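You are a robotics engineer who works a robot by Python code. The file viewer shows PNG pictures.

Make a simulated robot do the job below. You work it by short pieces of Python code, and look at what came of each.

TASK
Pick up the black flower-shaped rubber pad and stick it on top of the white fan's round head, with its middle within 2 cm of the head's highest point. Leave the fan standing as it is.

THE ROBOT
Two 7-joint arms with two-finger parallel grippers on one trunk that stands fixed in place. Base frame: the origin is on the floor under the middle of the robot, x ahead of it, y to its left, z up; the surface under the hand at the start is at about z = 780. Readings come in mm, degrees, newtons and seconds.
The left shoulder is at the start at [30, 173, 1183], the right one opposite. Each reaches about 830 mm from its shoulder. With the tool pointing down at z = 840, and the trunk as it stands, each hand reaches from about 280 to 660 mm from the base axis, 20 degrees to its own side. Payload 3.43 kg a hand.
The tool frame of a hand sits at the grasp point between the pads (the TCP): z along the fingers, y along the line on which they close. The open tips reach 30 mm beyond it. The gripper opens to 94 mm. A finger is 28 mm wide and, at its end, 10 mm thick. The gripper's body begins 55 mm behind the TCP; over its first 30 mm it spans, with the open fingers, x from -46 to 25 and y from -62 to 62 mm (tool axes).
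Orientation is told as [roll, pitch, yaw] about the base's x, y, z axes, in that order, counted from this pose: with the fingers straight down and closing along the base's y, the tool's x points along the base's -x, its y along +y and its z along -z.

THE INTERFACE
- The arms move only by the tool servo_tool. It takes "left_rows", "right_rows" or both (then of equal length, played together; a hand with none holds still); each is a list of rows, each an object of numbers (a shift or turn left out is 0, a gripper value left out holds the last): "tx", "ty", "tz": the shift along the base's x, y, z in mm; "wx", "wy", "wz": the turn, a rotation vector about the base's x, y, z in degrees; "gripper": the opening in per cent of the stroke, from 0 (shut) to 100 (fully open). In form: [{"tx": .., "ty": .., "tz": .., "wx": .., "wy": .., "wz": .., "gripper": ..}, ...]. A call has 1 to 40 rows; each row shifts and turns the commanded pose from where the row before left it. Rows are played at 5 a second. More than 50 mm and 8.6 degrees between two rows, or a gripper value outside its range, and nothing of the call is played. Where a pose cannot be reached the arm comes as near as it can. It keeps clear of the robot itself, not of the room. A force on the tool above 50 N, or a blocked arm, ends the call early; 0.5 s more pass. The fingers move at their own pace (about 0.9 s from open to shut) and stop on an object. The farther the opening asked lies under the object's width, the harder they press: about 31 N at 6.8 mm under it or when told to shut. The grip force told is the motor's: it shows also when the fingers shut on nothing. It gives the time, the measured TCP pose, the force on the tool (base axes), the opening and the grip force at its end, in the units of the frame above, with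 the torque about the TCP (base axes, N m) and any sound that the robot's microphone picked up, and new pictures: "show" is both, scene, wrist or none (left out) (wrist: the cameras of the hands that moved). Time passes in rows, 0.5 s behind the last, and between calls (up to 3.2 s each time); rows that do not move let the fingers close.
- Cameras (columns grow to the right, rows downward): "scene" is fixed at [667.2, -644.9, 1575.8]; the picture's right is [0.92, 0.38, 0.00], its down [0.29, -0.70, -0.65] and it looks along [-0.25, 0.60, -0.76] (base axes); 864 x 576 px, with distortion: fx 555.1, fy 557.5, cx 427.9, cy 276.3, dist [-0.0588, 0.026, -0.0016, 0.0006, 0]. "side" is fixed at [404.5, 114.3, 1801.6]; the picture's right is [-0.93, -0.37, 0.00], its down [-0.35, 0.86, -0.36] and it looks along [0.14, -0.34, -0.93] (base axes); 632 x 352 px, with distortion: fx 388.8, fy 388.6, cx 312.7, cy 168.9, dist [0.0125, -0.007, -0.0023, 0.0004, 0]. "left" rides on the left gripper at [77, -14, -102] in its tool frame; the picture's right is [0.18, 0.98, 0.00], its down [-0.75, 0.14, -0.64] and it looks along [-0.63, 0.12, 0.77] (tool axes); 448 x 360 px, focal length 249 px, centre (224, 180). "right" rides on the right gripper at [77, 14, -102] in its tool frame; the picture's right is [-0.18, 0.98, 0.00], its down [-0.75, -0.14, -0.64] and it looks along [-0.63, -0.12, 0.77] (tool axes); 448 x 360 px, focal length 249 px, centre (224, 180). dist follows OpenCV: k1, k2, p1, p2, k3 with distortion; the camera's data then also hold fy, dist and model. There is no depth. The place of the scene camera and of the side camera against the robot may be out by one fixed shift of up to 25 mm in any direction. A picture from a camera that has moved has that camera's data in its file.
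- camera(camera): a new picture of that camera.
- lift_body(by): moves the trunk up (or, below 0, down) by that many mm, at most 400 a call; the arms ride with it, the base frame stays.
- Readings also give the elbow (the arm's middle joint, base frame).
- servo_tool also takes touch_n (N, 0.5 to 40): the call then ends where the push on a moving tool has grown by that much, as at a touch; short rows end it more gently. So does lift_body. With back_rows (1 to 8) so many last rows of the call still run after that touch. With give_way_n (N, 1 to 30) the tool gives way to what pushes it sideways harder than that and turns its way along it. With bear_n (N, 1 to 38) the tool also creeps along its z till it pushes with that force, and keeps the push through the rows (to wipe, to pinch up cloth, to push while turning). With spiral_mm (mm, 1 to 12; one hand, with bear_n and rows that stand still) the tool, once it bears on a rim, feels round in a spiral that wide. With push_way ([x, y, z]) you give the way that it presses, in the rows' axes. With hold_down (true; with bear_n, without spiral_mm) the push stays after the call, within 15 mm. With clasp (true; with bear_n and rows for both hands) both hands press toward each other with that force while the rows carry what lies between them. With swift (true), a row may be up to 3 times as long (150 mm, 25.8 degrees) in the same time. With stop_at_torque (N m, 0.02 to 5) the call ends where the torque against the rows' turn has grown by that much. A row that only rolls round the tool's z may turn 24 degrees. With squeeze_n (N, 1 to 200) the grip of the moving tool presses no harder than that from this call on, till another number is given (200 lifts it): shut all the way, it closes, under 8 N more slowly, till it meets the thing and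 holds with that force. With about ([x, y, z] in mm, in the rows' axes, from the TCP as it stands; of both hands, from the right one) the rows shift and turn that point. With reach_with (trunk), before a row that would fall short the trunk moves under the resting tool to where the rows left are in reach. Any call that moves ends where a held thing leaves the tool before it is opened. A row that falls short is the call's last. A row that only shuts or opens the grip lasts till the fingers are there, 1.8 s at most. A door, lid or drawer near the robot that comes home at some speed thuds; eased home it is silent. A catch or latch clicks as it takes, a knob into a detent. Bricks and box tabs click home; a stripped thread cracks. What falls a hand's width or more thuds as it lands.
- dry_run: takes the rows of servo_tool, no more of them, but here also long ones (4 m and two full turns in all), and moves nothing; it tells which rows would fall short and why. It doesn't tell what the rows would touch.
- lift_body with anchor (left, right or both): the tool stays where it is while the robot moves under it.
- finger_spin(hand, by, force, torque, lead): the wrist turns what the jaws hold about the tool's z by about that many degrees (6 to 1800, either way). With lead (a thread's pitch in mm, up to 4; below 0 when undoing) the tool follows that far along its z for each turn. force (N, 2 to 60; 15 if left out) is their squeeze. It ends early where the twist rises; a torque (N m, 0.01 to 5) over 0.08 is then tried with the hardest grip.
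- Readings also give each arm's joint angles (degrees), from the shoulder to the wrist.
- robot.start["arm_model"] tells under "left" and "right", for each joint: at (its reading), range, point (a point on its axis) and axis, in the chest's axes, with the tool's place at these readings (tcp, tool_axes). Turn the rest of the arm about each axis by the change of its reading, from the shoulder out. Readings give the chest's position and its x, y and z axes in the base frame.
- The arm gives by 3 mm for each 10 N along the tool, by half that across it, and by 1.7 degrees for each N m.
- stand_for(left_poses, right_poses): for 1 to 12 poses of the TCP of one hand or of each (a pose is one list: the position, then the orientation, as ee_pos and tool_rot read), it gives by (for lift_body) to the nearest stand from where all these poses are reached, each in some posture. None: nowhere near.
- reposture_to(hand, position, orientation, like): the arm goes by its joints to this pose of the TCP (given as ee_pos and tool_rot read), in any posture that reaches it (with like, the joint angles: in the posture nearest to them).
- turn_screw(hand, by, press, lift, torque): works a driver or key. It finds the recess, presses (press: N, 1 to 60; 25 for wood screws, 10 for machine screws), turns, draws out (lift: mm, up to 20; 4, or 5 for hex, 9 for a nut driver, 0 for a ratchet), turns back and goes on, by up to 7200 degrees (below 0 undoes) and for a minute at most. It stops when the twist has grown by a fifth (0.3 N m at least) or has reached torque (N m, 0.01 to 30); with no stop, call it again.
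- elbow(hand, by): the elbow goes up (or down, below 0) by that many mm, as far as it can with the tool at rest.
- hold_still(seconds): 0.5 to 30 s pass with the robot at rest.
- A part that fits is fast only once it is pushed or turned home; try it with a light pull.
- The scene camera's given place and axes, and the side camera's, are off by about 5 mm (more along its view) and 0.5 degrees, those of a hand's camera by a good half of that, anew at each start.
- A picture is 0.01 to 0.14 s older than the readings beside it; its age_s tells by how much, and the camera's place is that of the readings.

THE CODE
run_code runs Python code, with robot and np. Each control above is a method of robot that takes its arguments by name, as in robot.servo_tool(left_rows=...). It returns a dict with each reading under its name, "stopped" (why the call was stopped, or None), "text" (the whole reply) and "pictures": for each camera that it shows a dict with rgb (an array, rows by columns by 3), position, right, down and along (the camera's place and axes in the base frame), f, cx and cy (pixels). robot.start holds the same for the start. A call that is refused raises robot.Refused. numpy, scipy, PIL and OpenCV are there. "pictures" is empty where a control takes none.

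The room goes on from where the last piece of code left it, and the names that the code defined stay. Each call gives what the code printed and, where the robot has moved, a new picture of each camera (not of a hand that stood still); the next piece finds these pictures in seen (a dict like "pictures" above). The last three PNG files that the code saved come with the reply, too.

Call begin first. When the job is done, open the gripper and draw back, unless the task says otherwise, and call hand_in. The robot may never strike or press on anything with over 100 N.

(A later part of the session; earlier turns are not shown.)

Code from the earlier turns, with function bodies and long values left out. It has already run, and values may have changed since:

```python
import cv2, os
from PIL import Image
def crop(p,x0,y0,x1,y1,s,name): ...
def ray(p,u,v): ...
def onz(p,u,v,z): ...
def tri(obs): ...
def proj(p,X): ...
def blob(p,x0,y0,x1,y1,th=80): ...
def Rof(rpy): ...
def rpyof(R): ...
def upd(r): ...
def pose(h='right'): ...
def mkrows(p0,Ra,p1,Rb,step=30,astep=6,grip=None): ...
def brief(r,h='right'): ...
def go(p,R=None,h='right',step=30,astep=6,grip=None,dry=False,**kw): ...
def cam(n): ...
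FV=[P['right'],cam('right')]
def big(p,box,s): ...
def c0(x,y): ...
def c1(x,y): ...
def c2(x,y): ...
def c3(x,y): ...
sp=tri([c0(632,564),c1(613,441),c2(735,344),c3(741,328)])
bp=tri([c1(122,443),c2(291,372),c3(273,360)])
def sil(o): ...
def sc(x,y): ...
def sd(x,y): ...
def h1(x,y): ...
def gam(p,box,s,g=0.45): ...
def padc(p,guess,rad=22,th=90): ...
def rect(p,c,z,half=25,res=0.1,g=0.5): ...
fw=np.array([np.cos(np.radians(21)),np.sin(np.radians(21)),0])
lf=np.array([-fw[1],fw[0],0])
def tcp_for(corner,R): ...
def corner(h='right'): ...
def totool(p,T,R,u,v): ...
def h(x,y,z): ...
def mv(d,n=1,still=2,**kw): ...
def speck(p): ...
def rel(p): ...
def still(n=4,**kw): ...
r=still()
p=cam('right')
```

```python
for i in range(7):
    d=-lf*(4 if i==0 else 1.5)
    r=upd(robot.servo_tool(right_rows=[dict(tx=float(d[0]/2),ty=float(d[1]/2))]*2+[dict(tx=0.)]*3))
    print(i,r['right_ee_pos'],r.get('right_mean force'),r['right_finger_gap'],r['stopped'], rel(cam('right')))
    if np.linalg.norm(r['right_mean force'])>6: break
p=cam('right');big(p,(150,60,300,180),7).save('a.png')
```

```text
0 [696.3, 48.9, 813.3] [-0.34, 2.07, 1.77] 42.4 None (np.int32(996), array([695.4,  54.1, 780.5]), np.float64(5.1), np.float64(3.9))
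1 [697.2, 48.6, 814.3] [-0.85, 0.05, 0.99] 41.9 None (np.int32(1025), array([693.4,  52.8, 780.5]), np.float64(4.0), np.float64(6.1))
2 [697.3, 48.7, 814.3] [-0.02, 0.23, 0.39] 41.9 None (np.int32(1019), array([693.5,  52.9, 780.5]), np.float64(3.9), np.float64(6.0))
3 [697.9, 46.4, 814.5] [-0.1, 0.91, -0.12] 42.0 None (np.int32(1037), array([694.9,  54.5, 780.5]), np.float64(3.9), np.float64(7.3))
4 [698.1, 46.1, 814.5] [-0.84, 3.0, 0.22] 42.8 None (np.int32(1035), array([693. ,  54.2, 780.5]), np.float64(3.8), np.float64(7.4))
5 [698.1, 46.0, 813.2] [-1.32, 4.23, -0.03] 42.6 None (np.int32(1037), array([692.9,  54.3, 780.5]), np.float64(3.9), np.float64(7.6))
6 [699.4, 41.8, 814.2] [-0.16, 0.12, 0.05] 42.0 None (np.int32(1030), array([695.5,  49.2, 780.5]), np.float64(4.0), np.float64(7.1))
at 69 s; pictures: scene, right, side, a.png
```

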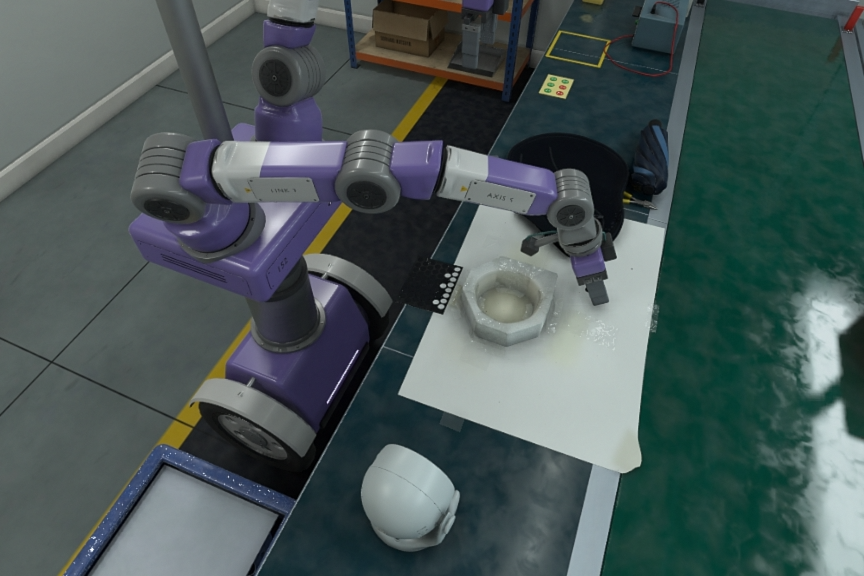

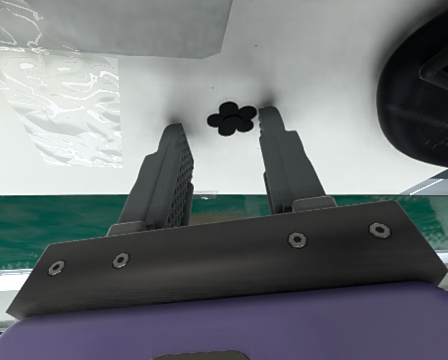

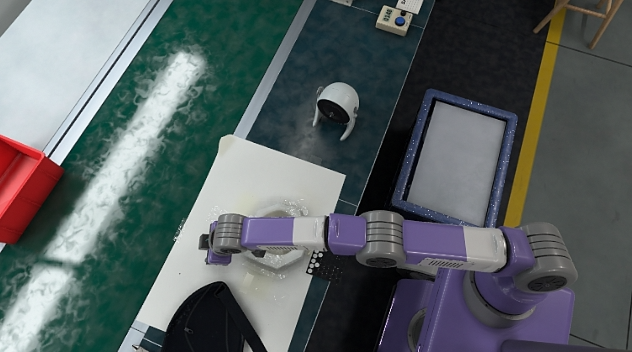

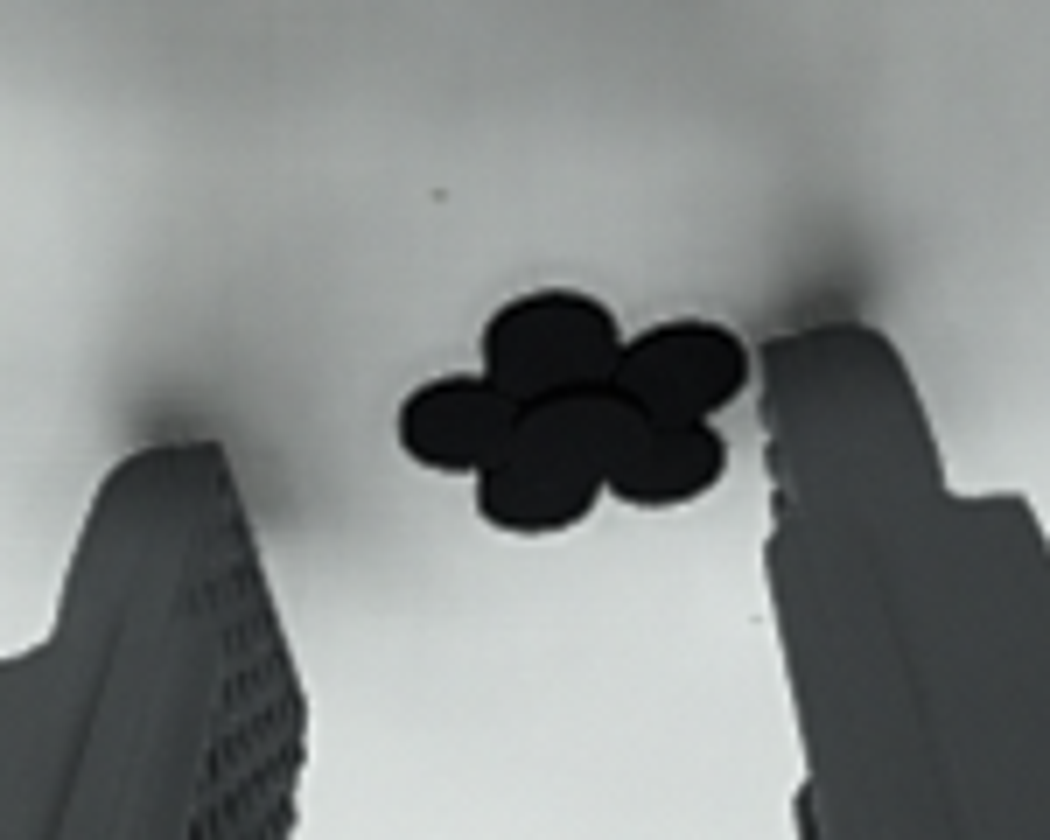

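```python
r=mv(lf*7.0+[0,0,1.0],n=3,still=3)
r=mv([0,0,-1.5],n=3,still=3);r=still()
p=cam('right');print(rel(p));big(p,(150,60,300,180),7).save('a.png')
```

```text
stop None pos [696.9, 48.0, 813.9] rot [-0.3, -24.3, 21.3] F [0.1, -0.3, 0.1] gap 42.0 gf 0.0 q [-20.0, 82.6, -12.0, 27.2, -7.0, 52.5, -1.6]
  corner [696.6  47.7 780.8]
stop None pos [696.4, 48.0, 815.0] rot [-0.2, -24.3, 21.3] F [1.1, 0.7, 0.9] gap 42.0 gf 0.3 q [-20.0, 82.6, -12.0, 27.3, -7.0, 52.4, -1.6]
  corner [696.1  47.8 781.9]
  still: pos [696.4, 48.0, 815.0] F [0.0, -0.1, 0.51] T [0.06, 0.02, 0.01] gap 42.0 gf 0.4 None
(np.int32(1008), array([696.9,  49.1, 780.5]), np.float64(4.2), np.float64(-0.3))
at 72 s; pictures: scene, right, side, a.png
```

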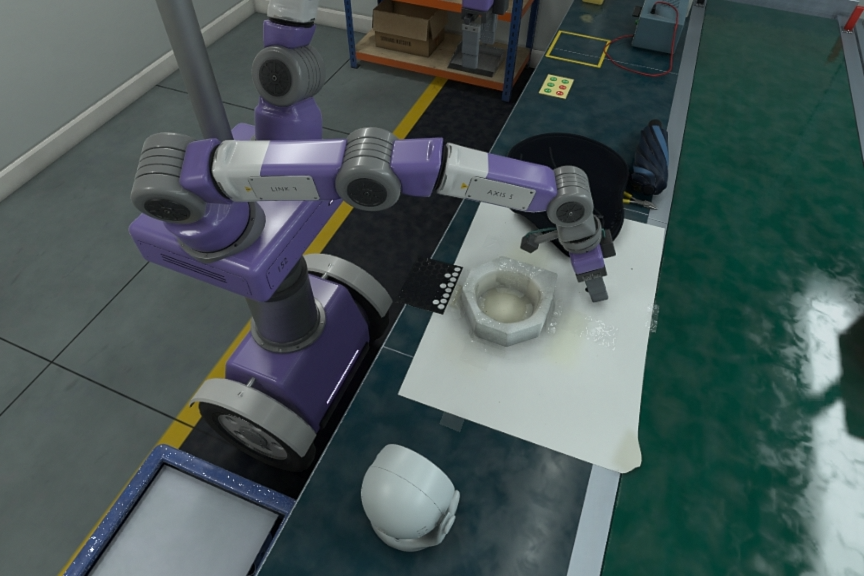

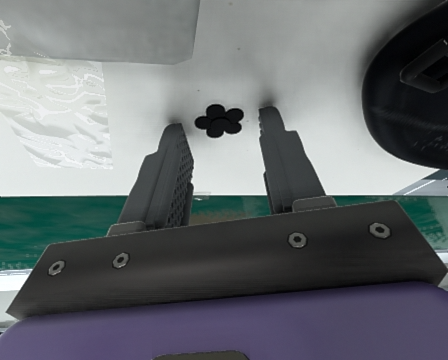

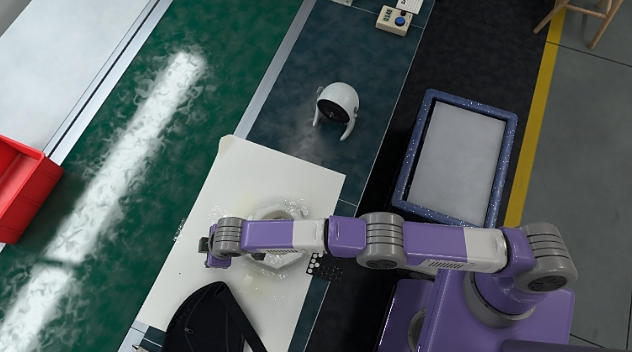

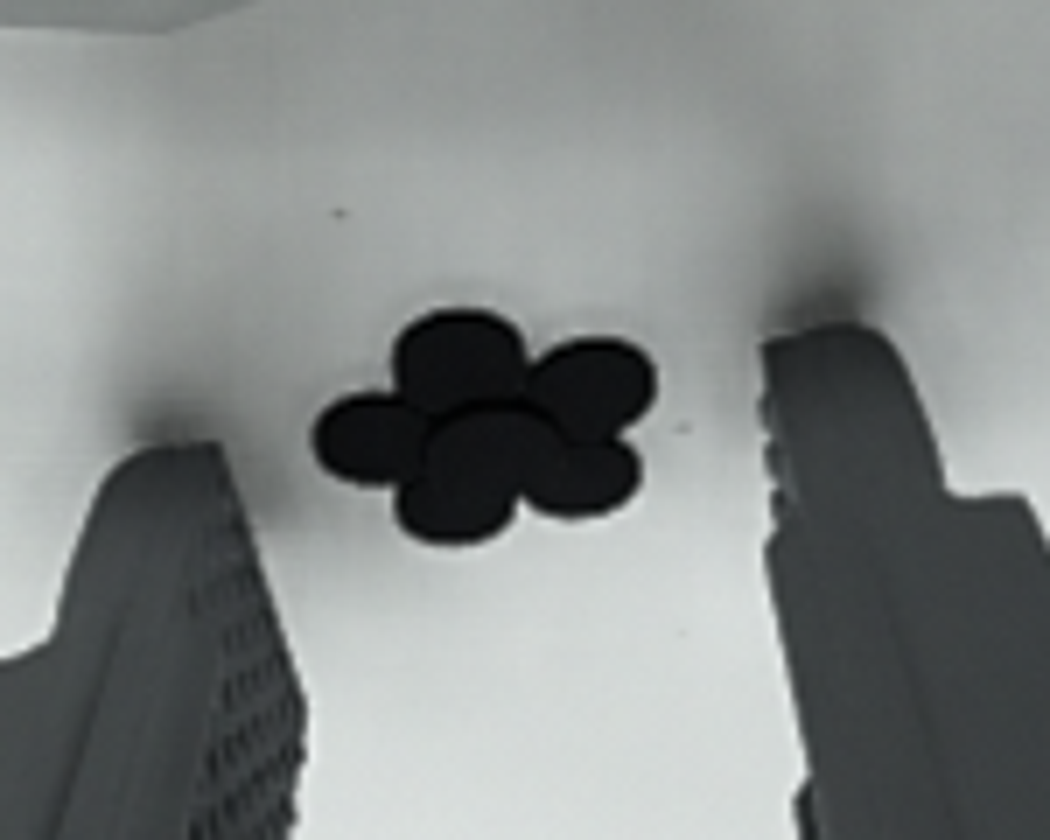

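```python
T,R=pose();ab=(corner()-T).tolist()
r=upd(robot.servo_tool(right_rows=[dict(tz=1.0),dict(wz=2.),dict(wz=2.),dict(tx=0.),dict(tz=-1.0),dict(tz=-0.5),dict(tx=0.),dict(tx=0.)],about=ab));brief(r)
fw=np.array([np.cos(np.radians(25.3)),np.sin(np.radians(25.3)),0]); lf=np.array([-fw[1],fw[0],0])
r=still();p=cam('right');print(rel(p))
r=upd(robot.servo_tool(right_rows=[dict(gripper=0)]+[dict(tx=0.)]*8,squeeze_n=6));brief(r);r=still()
p=cam('right');big(p,(150,60,300,180),7).save('a.png')
r=mv([0,0,6],n=6,still=3)
p=cam('right');big(p,(150,60,300,180),7).save('b.png')
```

```text
stop None pos [697.1, 49.4, 813.8] rot [-0.2, -24.4, 25.3] F [0.3, -0.8, 3.3] gap 42.0 gf 0.0 q [-18.8, 83.1, -10.1, 25.9, -6.5, 53.1, -6.9]
  still: pos [697.1, 49.4, 813.8] F [-0.54, -0.11, 3.05] T [0.04, 0.04, 0.0] gap 42.0 gf 0.0 None
(np.int32(1010), array([696.6,  48.7, 780.5]), np.float64(3.5), np.float64(-0.4))
stop None pos [696.6, 49.9, 813.8] rot [-0.1, -24.4, 25.3] F [0.2, 0.2, 3.8] gap 27.7 gf 6.0 q [-18.9, 83.0, -10.1, 26.1, -6.5, 53.0, -6.9]
  still: pos [696.6, 49.9, 813.8] F [0.28, 0.54, 3.95] T [0.08, 0.02, 0.05] gap 27.7 gf 6.0 None
stop None pos [698.3, 46.6, 818.2] rot [-0.3, -24.3, 25.4] F [0.3, 0.0, -0.6] gap 27.7 gf 6.0 q [-18.9, 82.8, -10.1, 25.5, -6.6, 53.9, -6.9]
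  corner [698.   46.3 785.1]
at 81 s; pictures: scene, right, side, a.png, b.png
```

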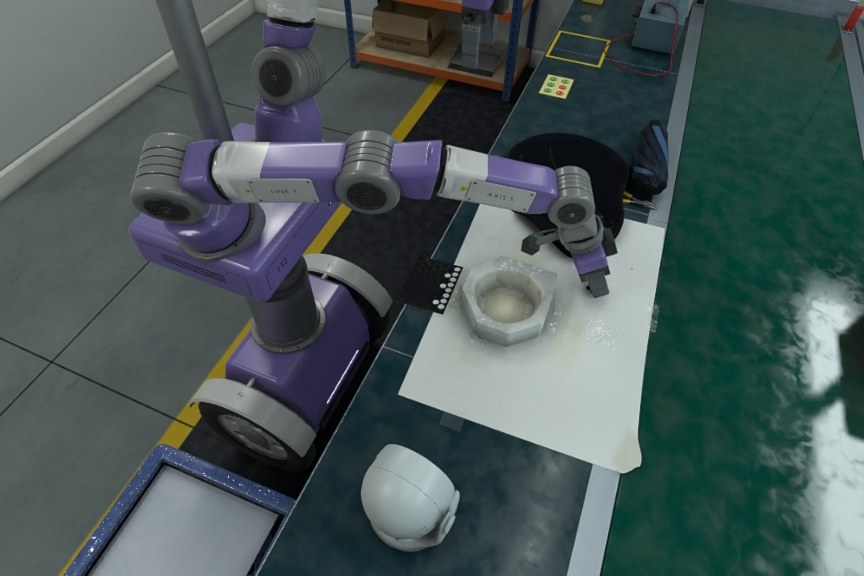

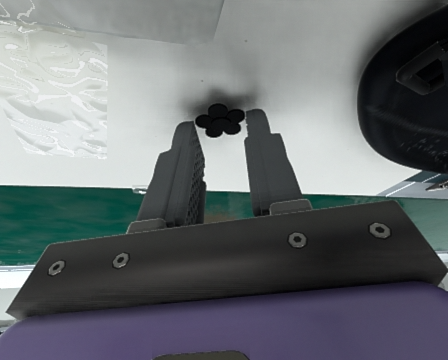

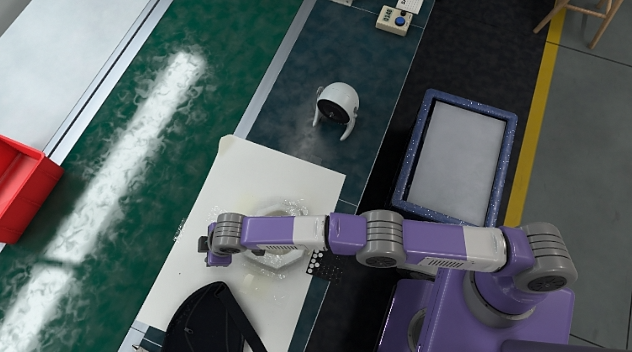

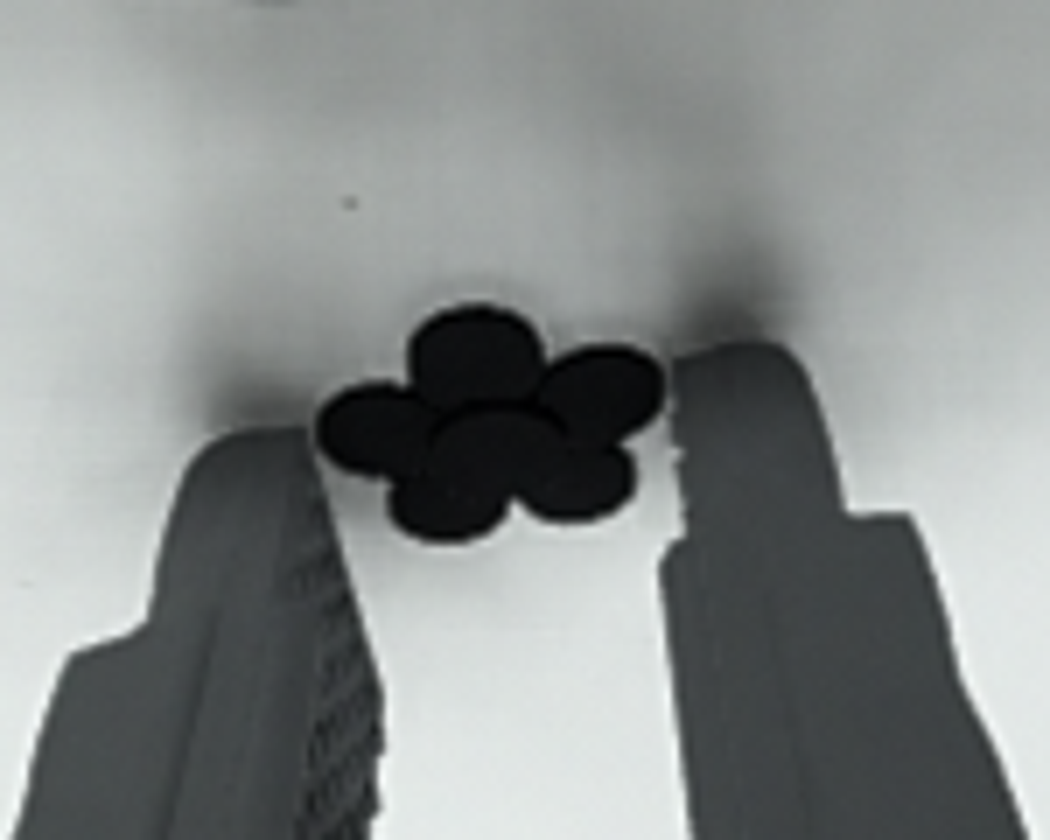

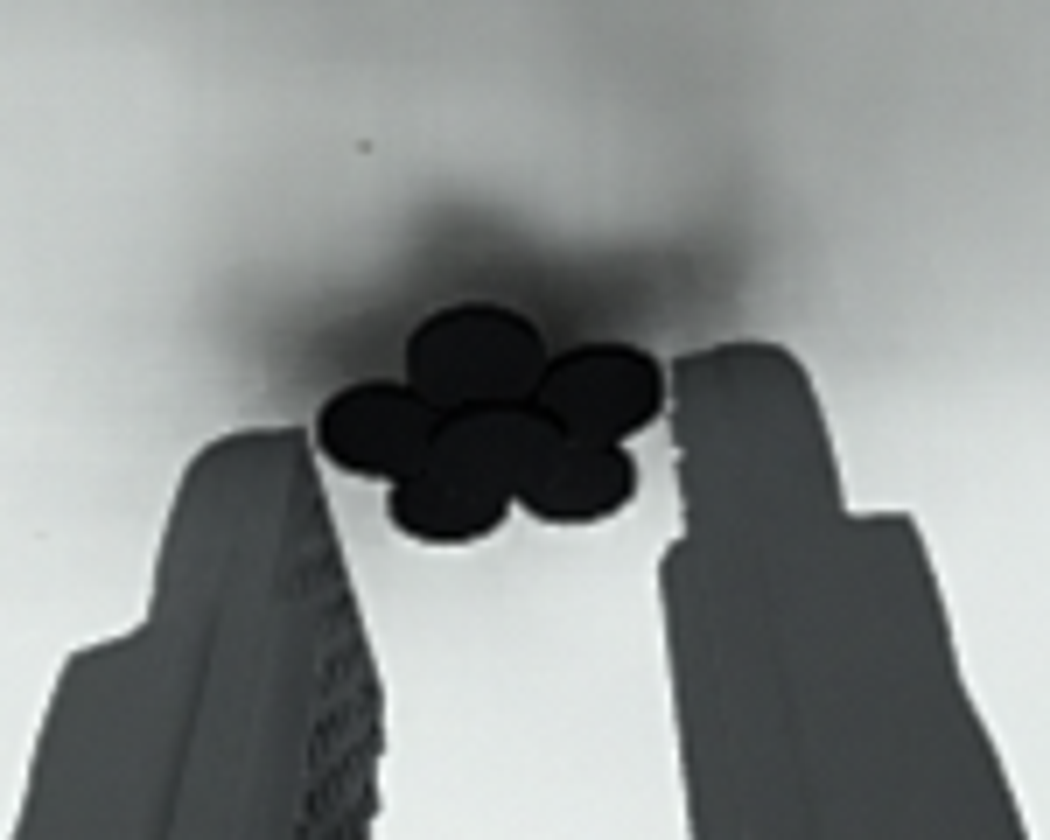

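```python
def padpix(p):
    g=p['rgb'].astype(float).mean(2)
    m=(g[95:145,192:250]<26).astype(np.uint8); n,l,st,ce=cv2.connectedComponentsWithStats(m); k=1+st[1:,4].argmax()
    return st[k].tolist(),(ce[k]+[192,95]).round(2)
HELD=p;print(padpix(p))
r=upd(robot.hold_still(seconds=6));brief(r);print(padpix(cam('right')))
RG=Rof([0,-24.3,25.3])
r=go(tcp_for([697,45,797],RG),RG,step=4)
print(padpix(cam('right')))
RG=Rof([0,-24.3,0])
go(tcp_for([690,-190,800],RG),RG,step=12,dry=True)
r=go(tcp_for([690,-190,800],RG),RG,step=12)
p=cam('right');print(padpix(p));big(p,(150,60,300,180),7).save('b.png')
```

```text
([4, 9, 48, 33, 1047], array([220.31, 120.03]))
stop None pos [698.3, 46.6, 818.1] rot [-0.2, -24.1, 25.4] F [0.1, 0.0, 0.1] gap 27.7 gf 6.3 q [-18.9, 82.8, -10.1, 25.5, -6.6, 53.9, -6.9]
([4, 9, 48, 33, 1054], array([220.35, 119.99]))
stop None pos [696.2, 45.6, 830.9] rot [-0.2, -24.3, 25.3] F [0.1, 0.0, -0.3] gap 27.7 gf 6.0 q [-19.4, 80.5, -10.1, 28.0, -6.6, 53.7, -6.8]
([4, 9, 48, 33, 998], array([220.34, 120.49]))
every row is in reach
stop None pos [691.6, -189.3, 830.7] rot [0.1, -24.2, 0.0] F [-0.4, 0.0, 0.2] gap 27.7 gf 6.1 q [-7.4, 61.0, -17.7, 56.8, -5.7, 38.8, 1.2]
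([4, 9, 48, 33, 988], array([220.38, 120.51]))
at 93 s; pictures: scene, right, side, b.png
```

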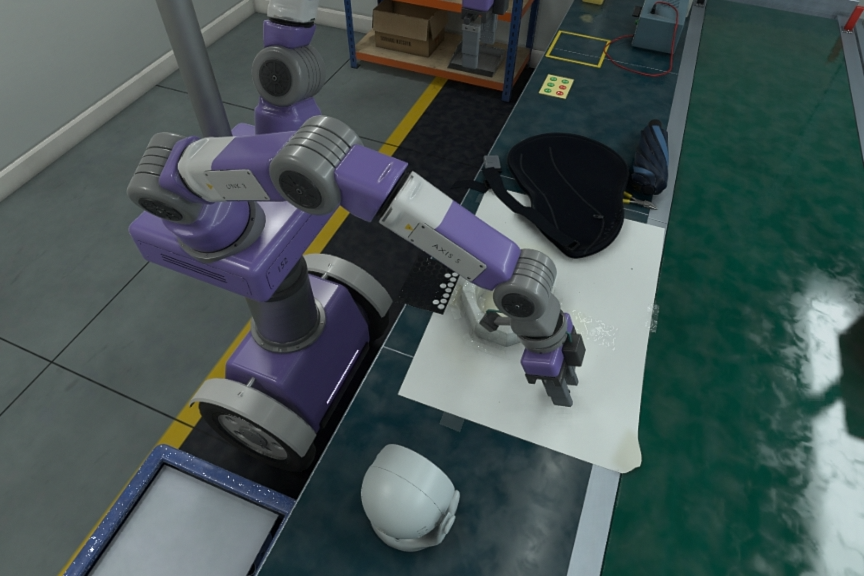

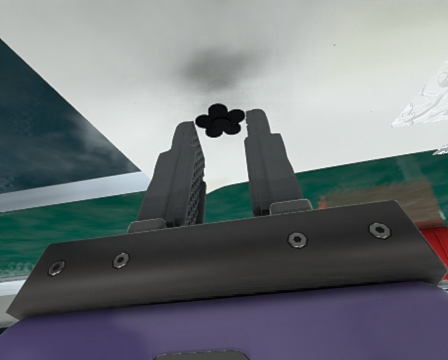

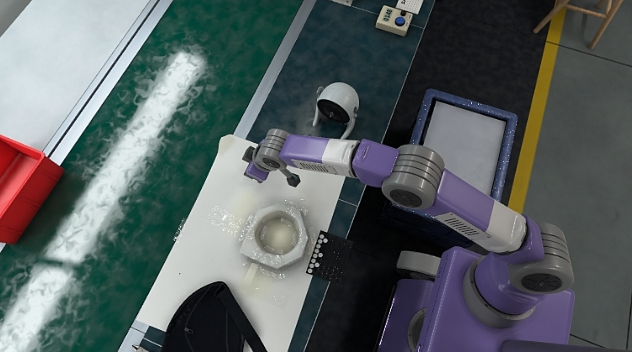

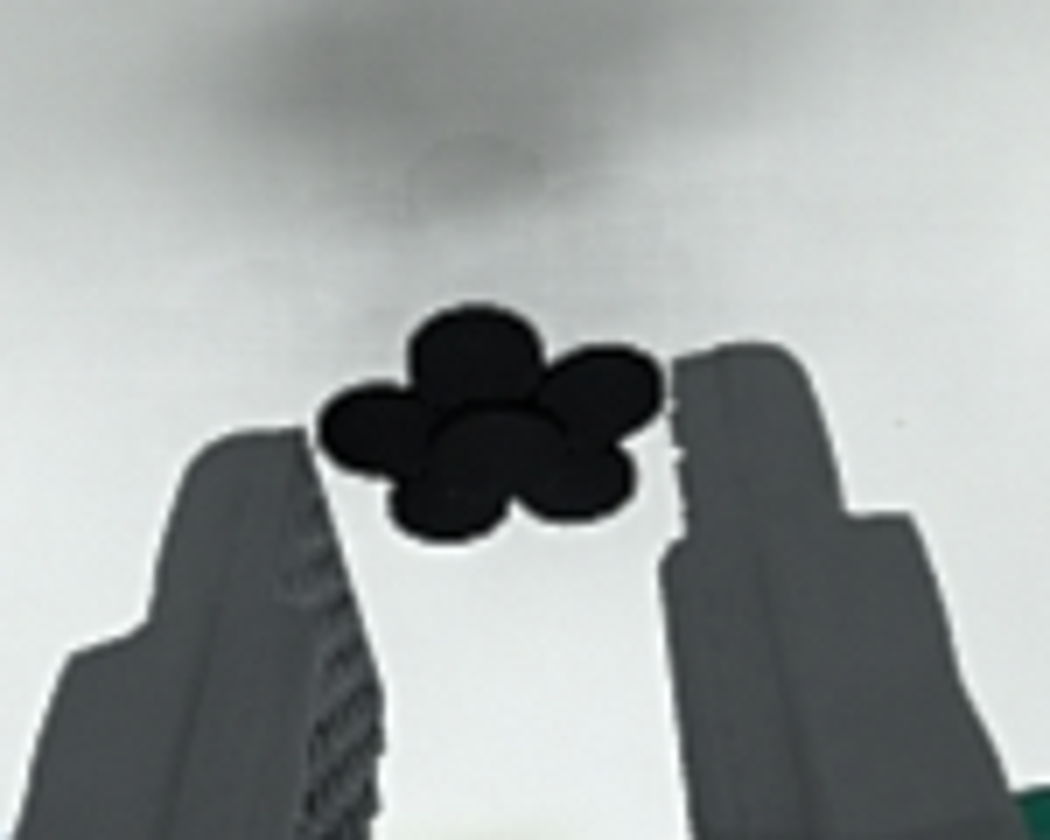

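```python
RF=Rof([0,-24.3,-25])
R1=Rof([0,-24.3,-10])
go(tcp_for([630,-260,950],R1),R1,step=12,dry=True)
r=go(tcp_for([630,-260,950],R1),R1,step=12)
print(padpix(cam('right')))
if r['stopped'] is None:
    go(tcp_for([545,-433,948],RF),RF,step=12,dry=True)
    r=go(tcp_for([545,-433,948],RF),RF,step=12)
    r=still();print(corner())
p=cam('right');FV.append(p);print(padpix(p));big(p,(110,0,330,200),4.5).save('b.png')
```

```text
every row is in reach
stop None pos [628.2, -260.2, 985.7] rot [0.0, -24.3, -10.1] F [0.6, 0.3, -1.3] gap 27.7 gf 5.8 q [-13.2, 38.2, -24.5, 69.2, -8.3, 48.9, 6.9]
([3, 10, 50, 33, 1079], array([220.72, 121.08]))
every row is in reach
stop None pos [545.2, -432.9, 980.5] rot [-0.1, -24.2, -24.7] F [0.4, 0.2, 0.7] gap 27.7 gf 5.4 q [-0.6, 27.1, -29.0, 79.1, -6.9, 44.0, 2.3]
  still: pos [544.8, -432.8, 980.6] F [0.05, -0.01, 0.07] T [0.0, -0.01, 0.01] gap 27.7 gf 5.4 None
[ 544.32718824 -432.69870298  947.49764075]
([3, 9, 49, 33, 1040], array([219.86, 120.73]))
at 101 s; pictures: scene, right, side, b.png
```

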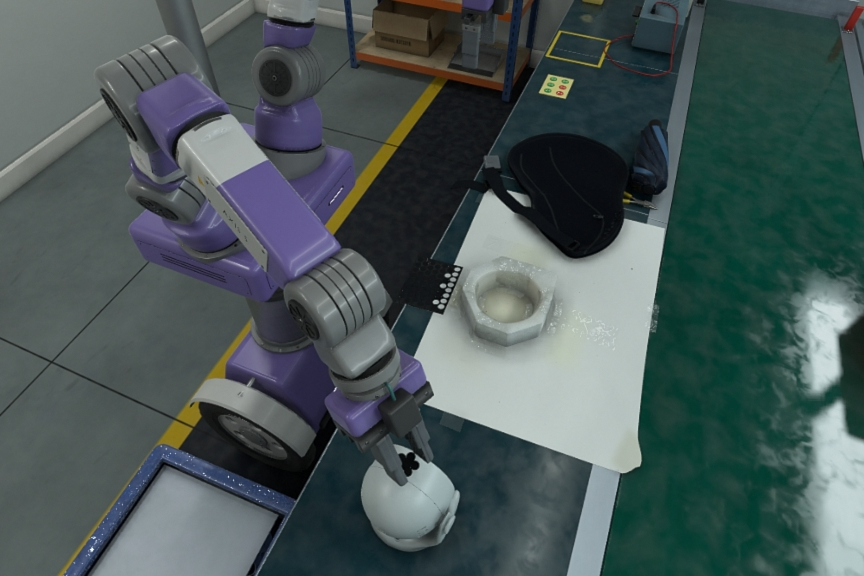

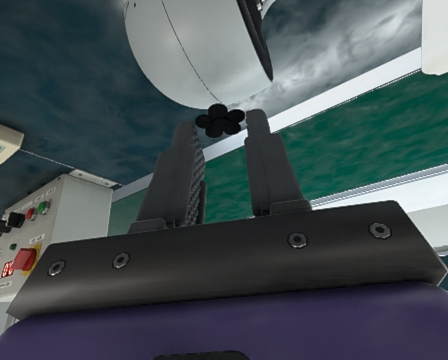

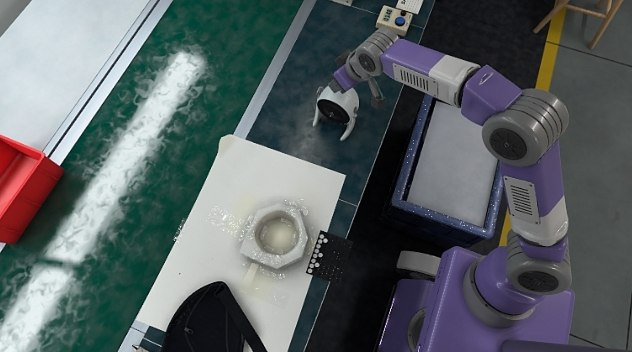

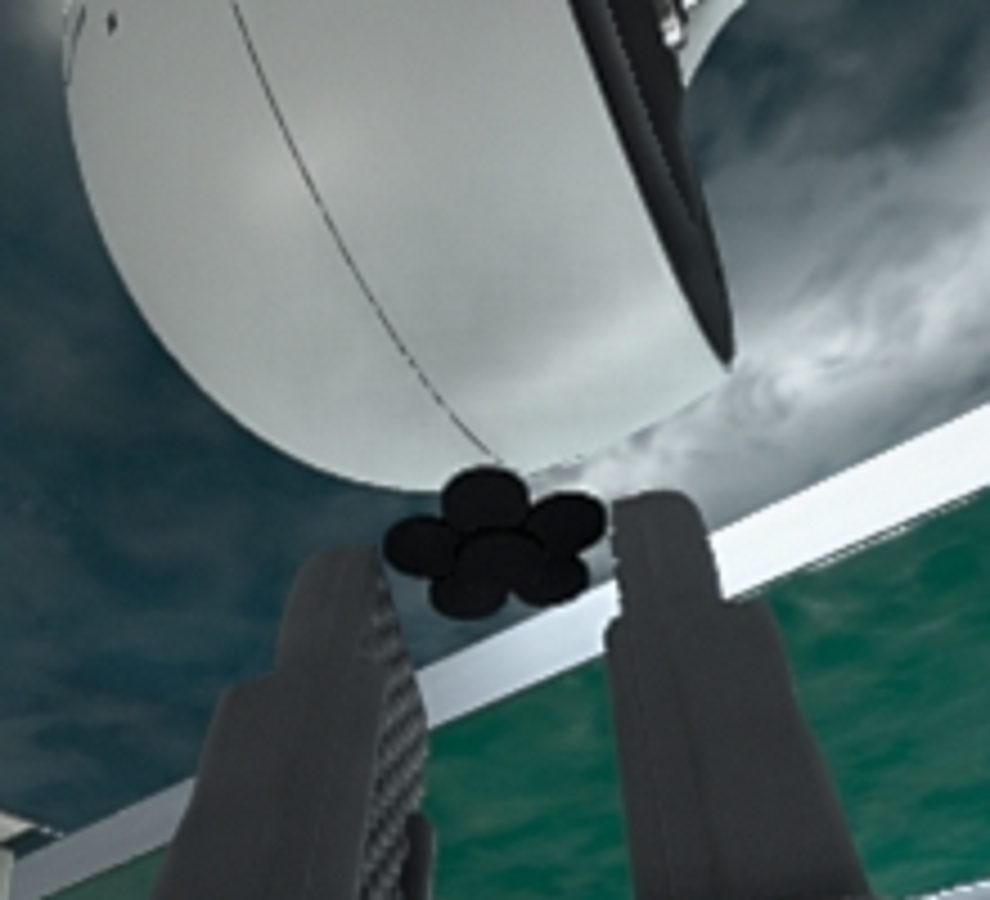

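```python
from scipy.optimize import least_squares
from scipy.interpolate import PchipInterpolator
def c4(x,y): return (FV[4],110+x/4.5-.5,y/4.5-.5)
SIL=[c3(400,568),c3(450,590),c3(500,598),c3(545,597),c3(620,586),c3(690,571),c3(345,522),c3(300,450),c3(278,380),c3(285,280),c3(325,185),c3(400,112),c3(495,80),c3(570,68),c3(650,71),
 c2(420,568),c2(480,587),c2(540,591),c2(620,586),c2(680,572),c2(360,525),c2(315,455),c2(294,340),c2(320,235),c2(400,135),c2(480,105),c2(620,94),c2(660,99),
 c1(300,695),c1(460,701),c1(535,688),c1(220,652),c1(160,575),c1(130,495),c1(125,390),c1(160,295),c1(280,190),c1(480,163),c1(525,168),
 c0(145,560),c0(165,660),c0(215,740),c0(270,790),c0(180,430),c0(300,330),c0(480,308),c0(530,314),
 c4(66,90),c4(90,220),c4(150,335),c4(230,420),c4(320,472),c4(420,491),c4(560,465),c4(640,430),c4(715,385)]
RAYS=[ray(*o) for o in SIL]
knots=np.array([0,3,10,20,35,50,65,80,95.])
def model(x):
    B=x[:3];a=np.array([np.sin(x[3])*np.cos(x[4]),np.cos(x[3])*np.cos(x[4]),np.sin(x[4])])
    r2=PchipInterpolator(knots,np.r_[0,x[5:]]**2)
    return B,a,r2
ss=np.linspace(0,95,191)
def res(x):
    B,a,r2=model(x);rr=np.sqrt(np.clip(r2(ss),0,None));out=[]
    for O,d in RAYS:
        t0=(B+a*50-O)@d;t=t0+np.linspace(-70,70,141);X=O+t[:,None]*d-B
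        s=X@a;rho=np.linalg.norm(X-s[:,None]*a,axis=1)
        D=np.hypot(s[:,None]-ss,rho[:,None]-rr).min(1)
        ins=(s>0)&(s<95)&(rho<np.interp(s,ss,rr))
        D=np.where(ins,-D,D); out.append(D.min())
    out+=list((B-bp[0])*0.4)
    v=sp[0]-B;out+=list((v-a*(v@a))*0.6)
    return np.array(out)
x0=np.r_[bp[0],0.1826,0.02,17,31,43,52,55,55.3,54.3,51.7]
f=least_squares(res,x0,diff_step=None,x_scale=np.r_[1,1,1,.02,.02,np.ones(8)],loss='soft_l1',max_nfev=40,jac=lambda x:np.stack([(res(x+e)-res(x-e))/(2*e.sum()) for e in np.diag(np.r_[.3,.3,.3,.005,.005,np.ones(8)*.3])],1))
print(f.x.round(3),np.abs(f.fun).mean(),f.fun.round(1))
B,A,r2=model(f.x);up=np.array([0,0,1.])-A*A[2];up/=np.linalg.norm(up)
for s in range(40,96,5): print(s,(B+A*s+up*np.sqrt(r2(s))).round(1))
T,R=pose();p=FV[4]
print('pad by hand cam',onz(p,220.35,120.5,corner()[2]+0.3),'model',corner())
```

```text
[ 5.34562e+02 -4.92904e+02  8.62105e+02  1.70000e-01 -3.00000e-03
  1.65880e+01  3.20680e+01  4.36170e+01  5.12730e+01  5.43520e+01
  5.48680e+01  5.43610e+01  4.82040e+01] 0.6748336523904337 [-0.6 -0.2 -0.2 -0.3 -0.9 -0.5 -0.4  0.1  0.3 -0.6 -0.8 -0.2  0.1  0.6
 -0.3 -1.2 -0.5 -0.3  0.2  0.9 -1.2 -1.2 -1.8 -1.6  0.1  0.4  0.6  0.9
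  1.2 -0.4 -0.7  0.7  0.8  1.   1.4  0.3  0.1  1.1  1.   0.3  0.6  0.5
  2.2 -0.7 -1.7 -1.3 -1.8 -0.4  0.9  0.9  0.6  0.1  0.4  0.7  0.1 -0.3
  0.7  0.2  0.9 -0.3  0.   0.2]
40 [ 541.4 -453.3  914.6]
45 [ 542.2 -448.4  915.7]
50 [ 543.1 -443.5  916.3]
55 [ 543.9 -438.5  916.5]
60 [ 544.8 -433.6  916.7]
65 [ 545.6 -428.7  916.8]
70 [ 546.4 -423.7  916.7]
75 [ 547.3 -418.8  916.5]
80 [ 548.1 -413.9  916.2]
85 [ 549.  -409.   915.2]
90 [ 549.8 -404.   913. ]
95 [ 550.7 -399.1  910. ]
pad by hand cam [ 545.36946431 -433.15956155  947.79764075] model [ 544.32718824 -432.69870298  947.49764075]
at 101 s; pictures: none, as the robot has not moved
```

```python
TOP=np.array([545,-432.5,916.7])
fw=np.array([np.cos(np.radians(-24.7)),np.sin(np.radians(-24.7)),0]); lf=np.array([-fw[1],fw[0],0])
r=mv(np.array([1.0,0.3,-24.]),n=12,still=0,touch_n=2);r=still()
p=cam('right');FV.append(p);print(padpix(p))
def overlay(p,box,s,off=(0,0,0)):
    im=np.array(big(p,box,s))
    e1=np.cross(A,up)
    def dr(X,col,rad=1):
        for u,v in proj(p,np.array(X)+off): cv2.circle(im,(int((u+.5-box[0])*s),int((v+.5-box[1])*s)),rad,col,-1)
    for sx in (53,93):
        th=np.radians(np.arange(-90,91,3));dr(B+A*sx+np.sqrt(r2(sx))*(np.cos(th)[:,None]*up+np.sin(th)[:,None]*e1),(255,0,0))
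    sx=np.arange(0,95,2.);dr(B+A*sx[:,None]+np.sqrt(r2(sx))[:,None]*up,(0,0,255))
    dr([TOP],(0,255,0),4)
    return Image.fromarray(im)
overlay(p,(100,0,340,200),4.2).save('b.png')
q=cam('scene');overlay(q,(340,420,480,570),6.5,off=(3,9,0)).save('a.png')
print(proj(q,[TOP]),proj(q,[corner()]))
```

```text
stop None pos [547.2, -433.6, 956.1] rot [-0.2, -24.2, -24.6] F [-0.4, 0.1, -0.4] gap 27.7 gf 5.8 q [0.6, 28.6, -28.6, 81.2, -6.4, 40.3, 2.0]
  corner [ 546.7 -433.5  923. ]
  still: pos [547.1, -433.6, 956.6] F [0.08, -0.04, 0.03] T [-0.02, -0.01, 0.02] gap 27.7 gf 6.1 None
([4, 9, 48, 34, 1052], array([220.16, 120.43]))
[[401.09512019 481.62828903]] [[401.78795065 480.82683966]]
at 104 s; pictures: scene, right, side, b.png, a.png
```

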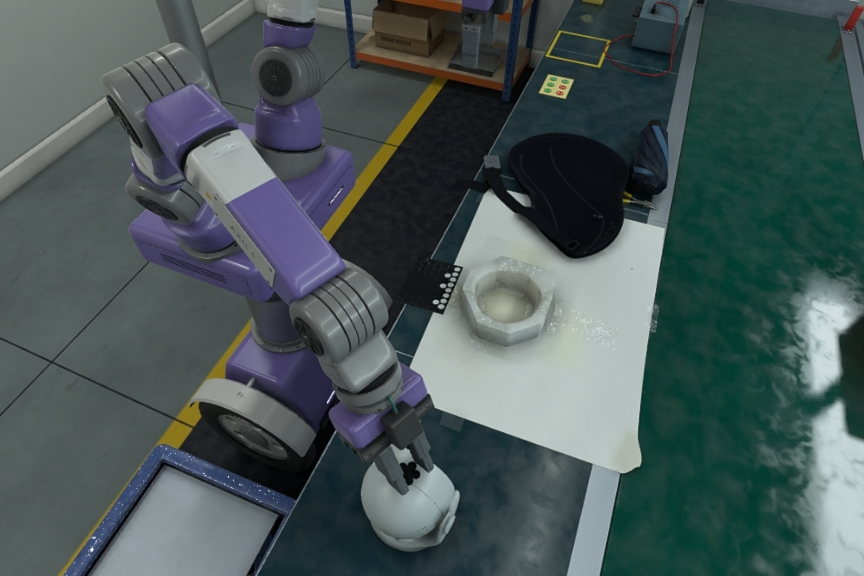

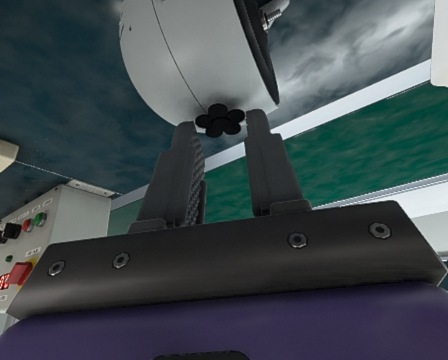

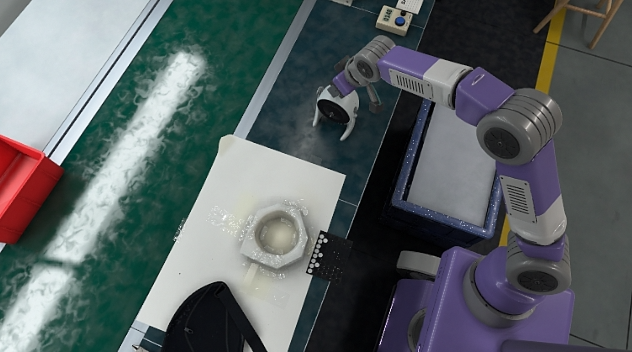

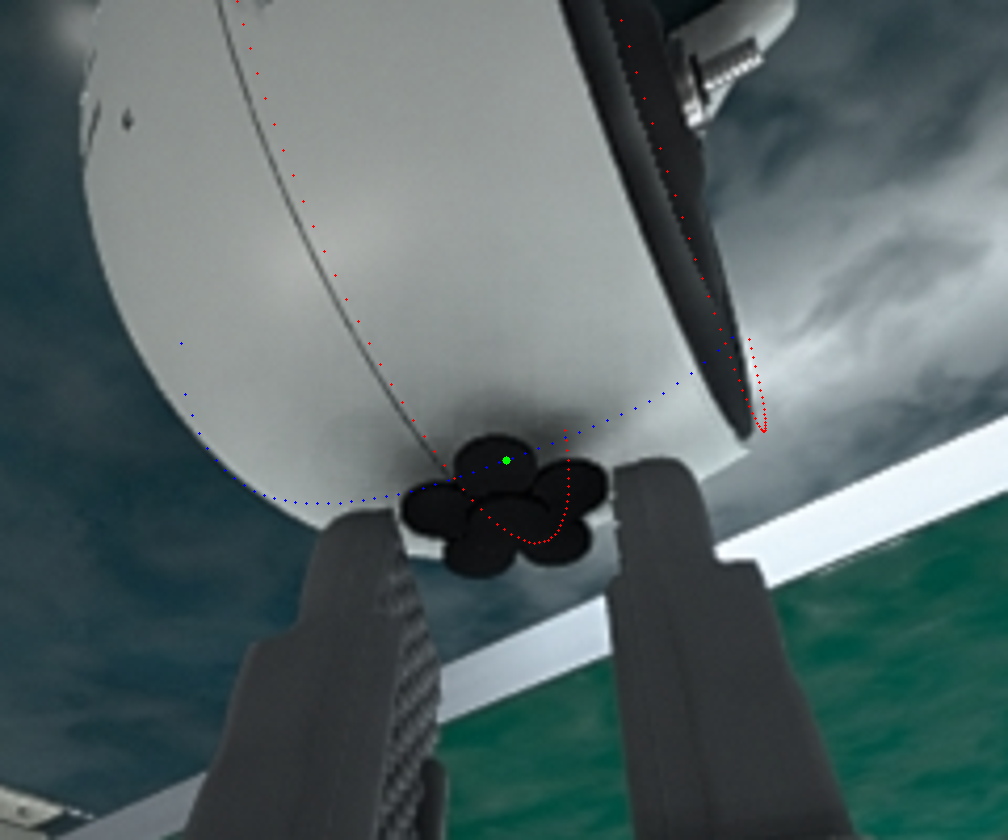

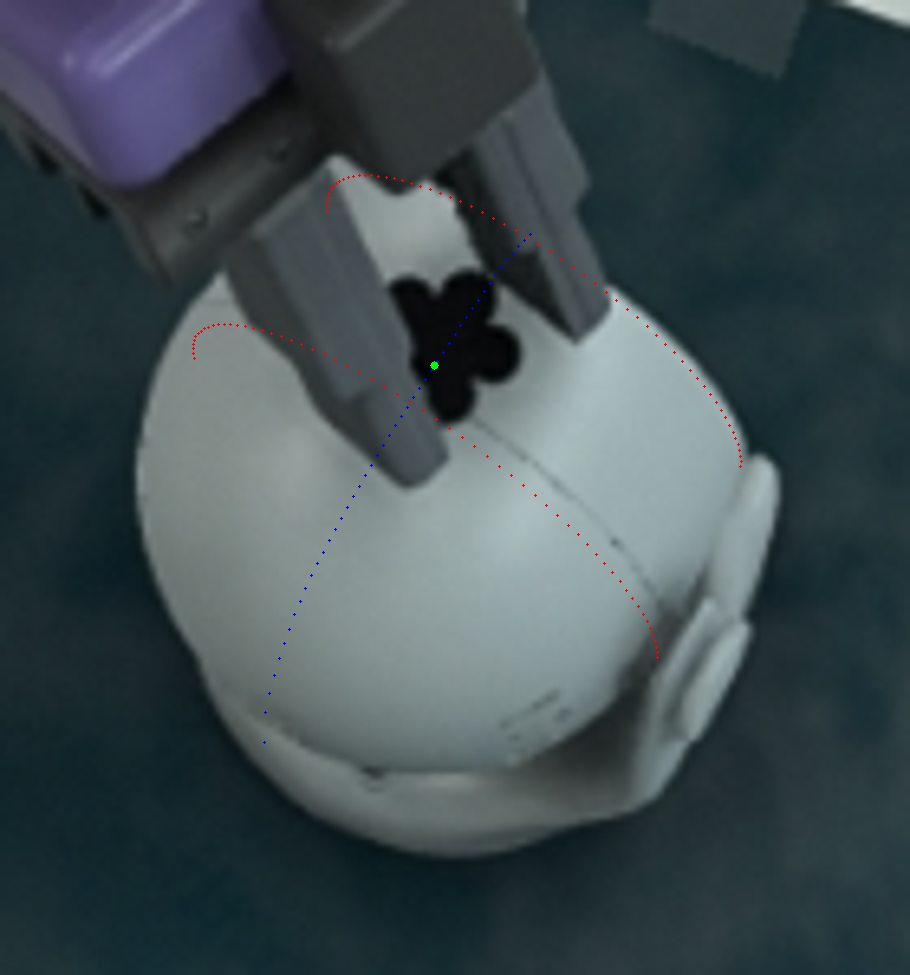

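```python
r=mv([-0.5,0.3,-12],n=24,still=0,touch_n=1.8);r=still()
p=cam('right');FV.append(p);print(padpix(p),corner())
overlay(p,(100,0,340,200),4.2).save('b.png')
big(cam('scene'),(340,420,480,570),6.5).save('a.png')
```

```text
stop stopped in row 16 (right hand): the force on the tool changed by as much as was asked; the commanded pose now lies on the row's line, as far along as the tool got pos [547.6, -432.9, 950.4] rot [-0.2, -24.2, -24.6] F [-0.3, 0.5, -0.3] gap 27.7 gf 6.5 q [0.9, 28.8, -28.5, 82.0, -6.3, 39.3, 2.0]
  corner [ 547.1 -432.8  917.3]
  still: pos [547.6, -433.0, 950.4] F [-0.3, -0.14, 0.32] T [0.03, 0.01, 0.02] gap 27.7 gf 5.9 None
([3, 11, 50, 32, 970], array([220.31, 122.04])) [ 547.12718824 -432.89870298  917.29764075]
at 109 s; pictures: scene, right, side, b.png, a.png
```

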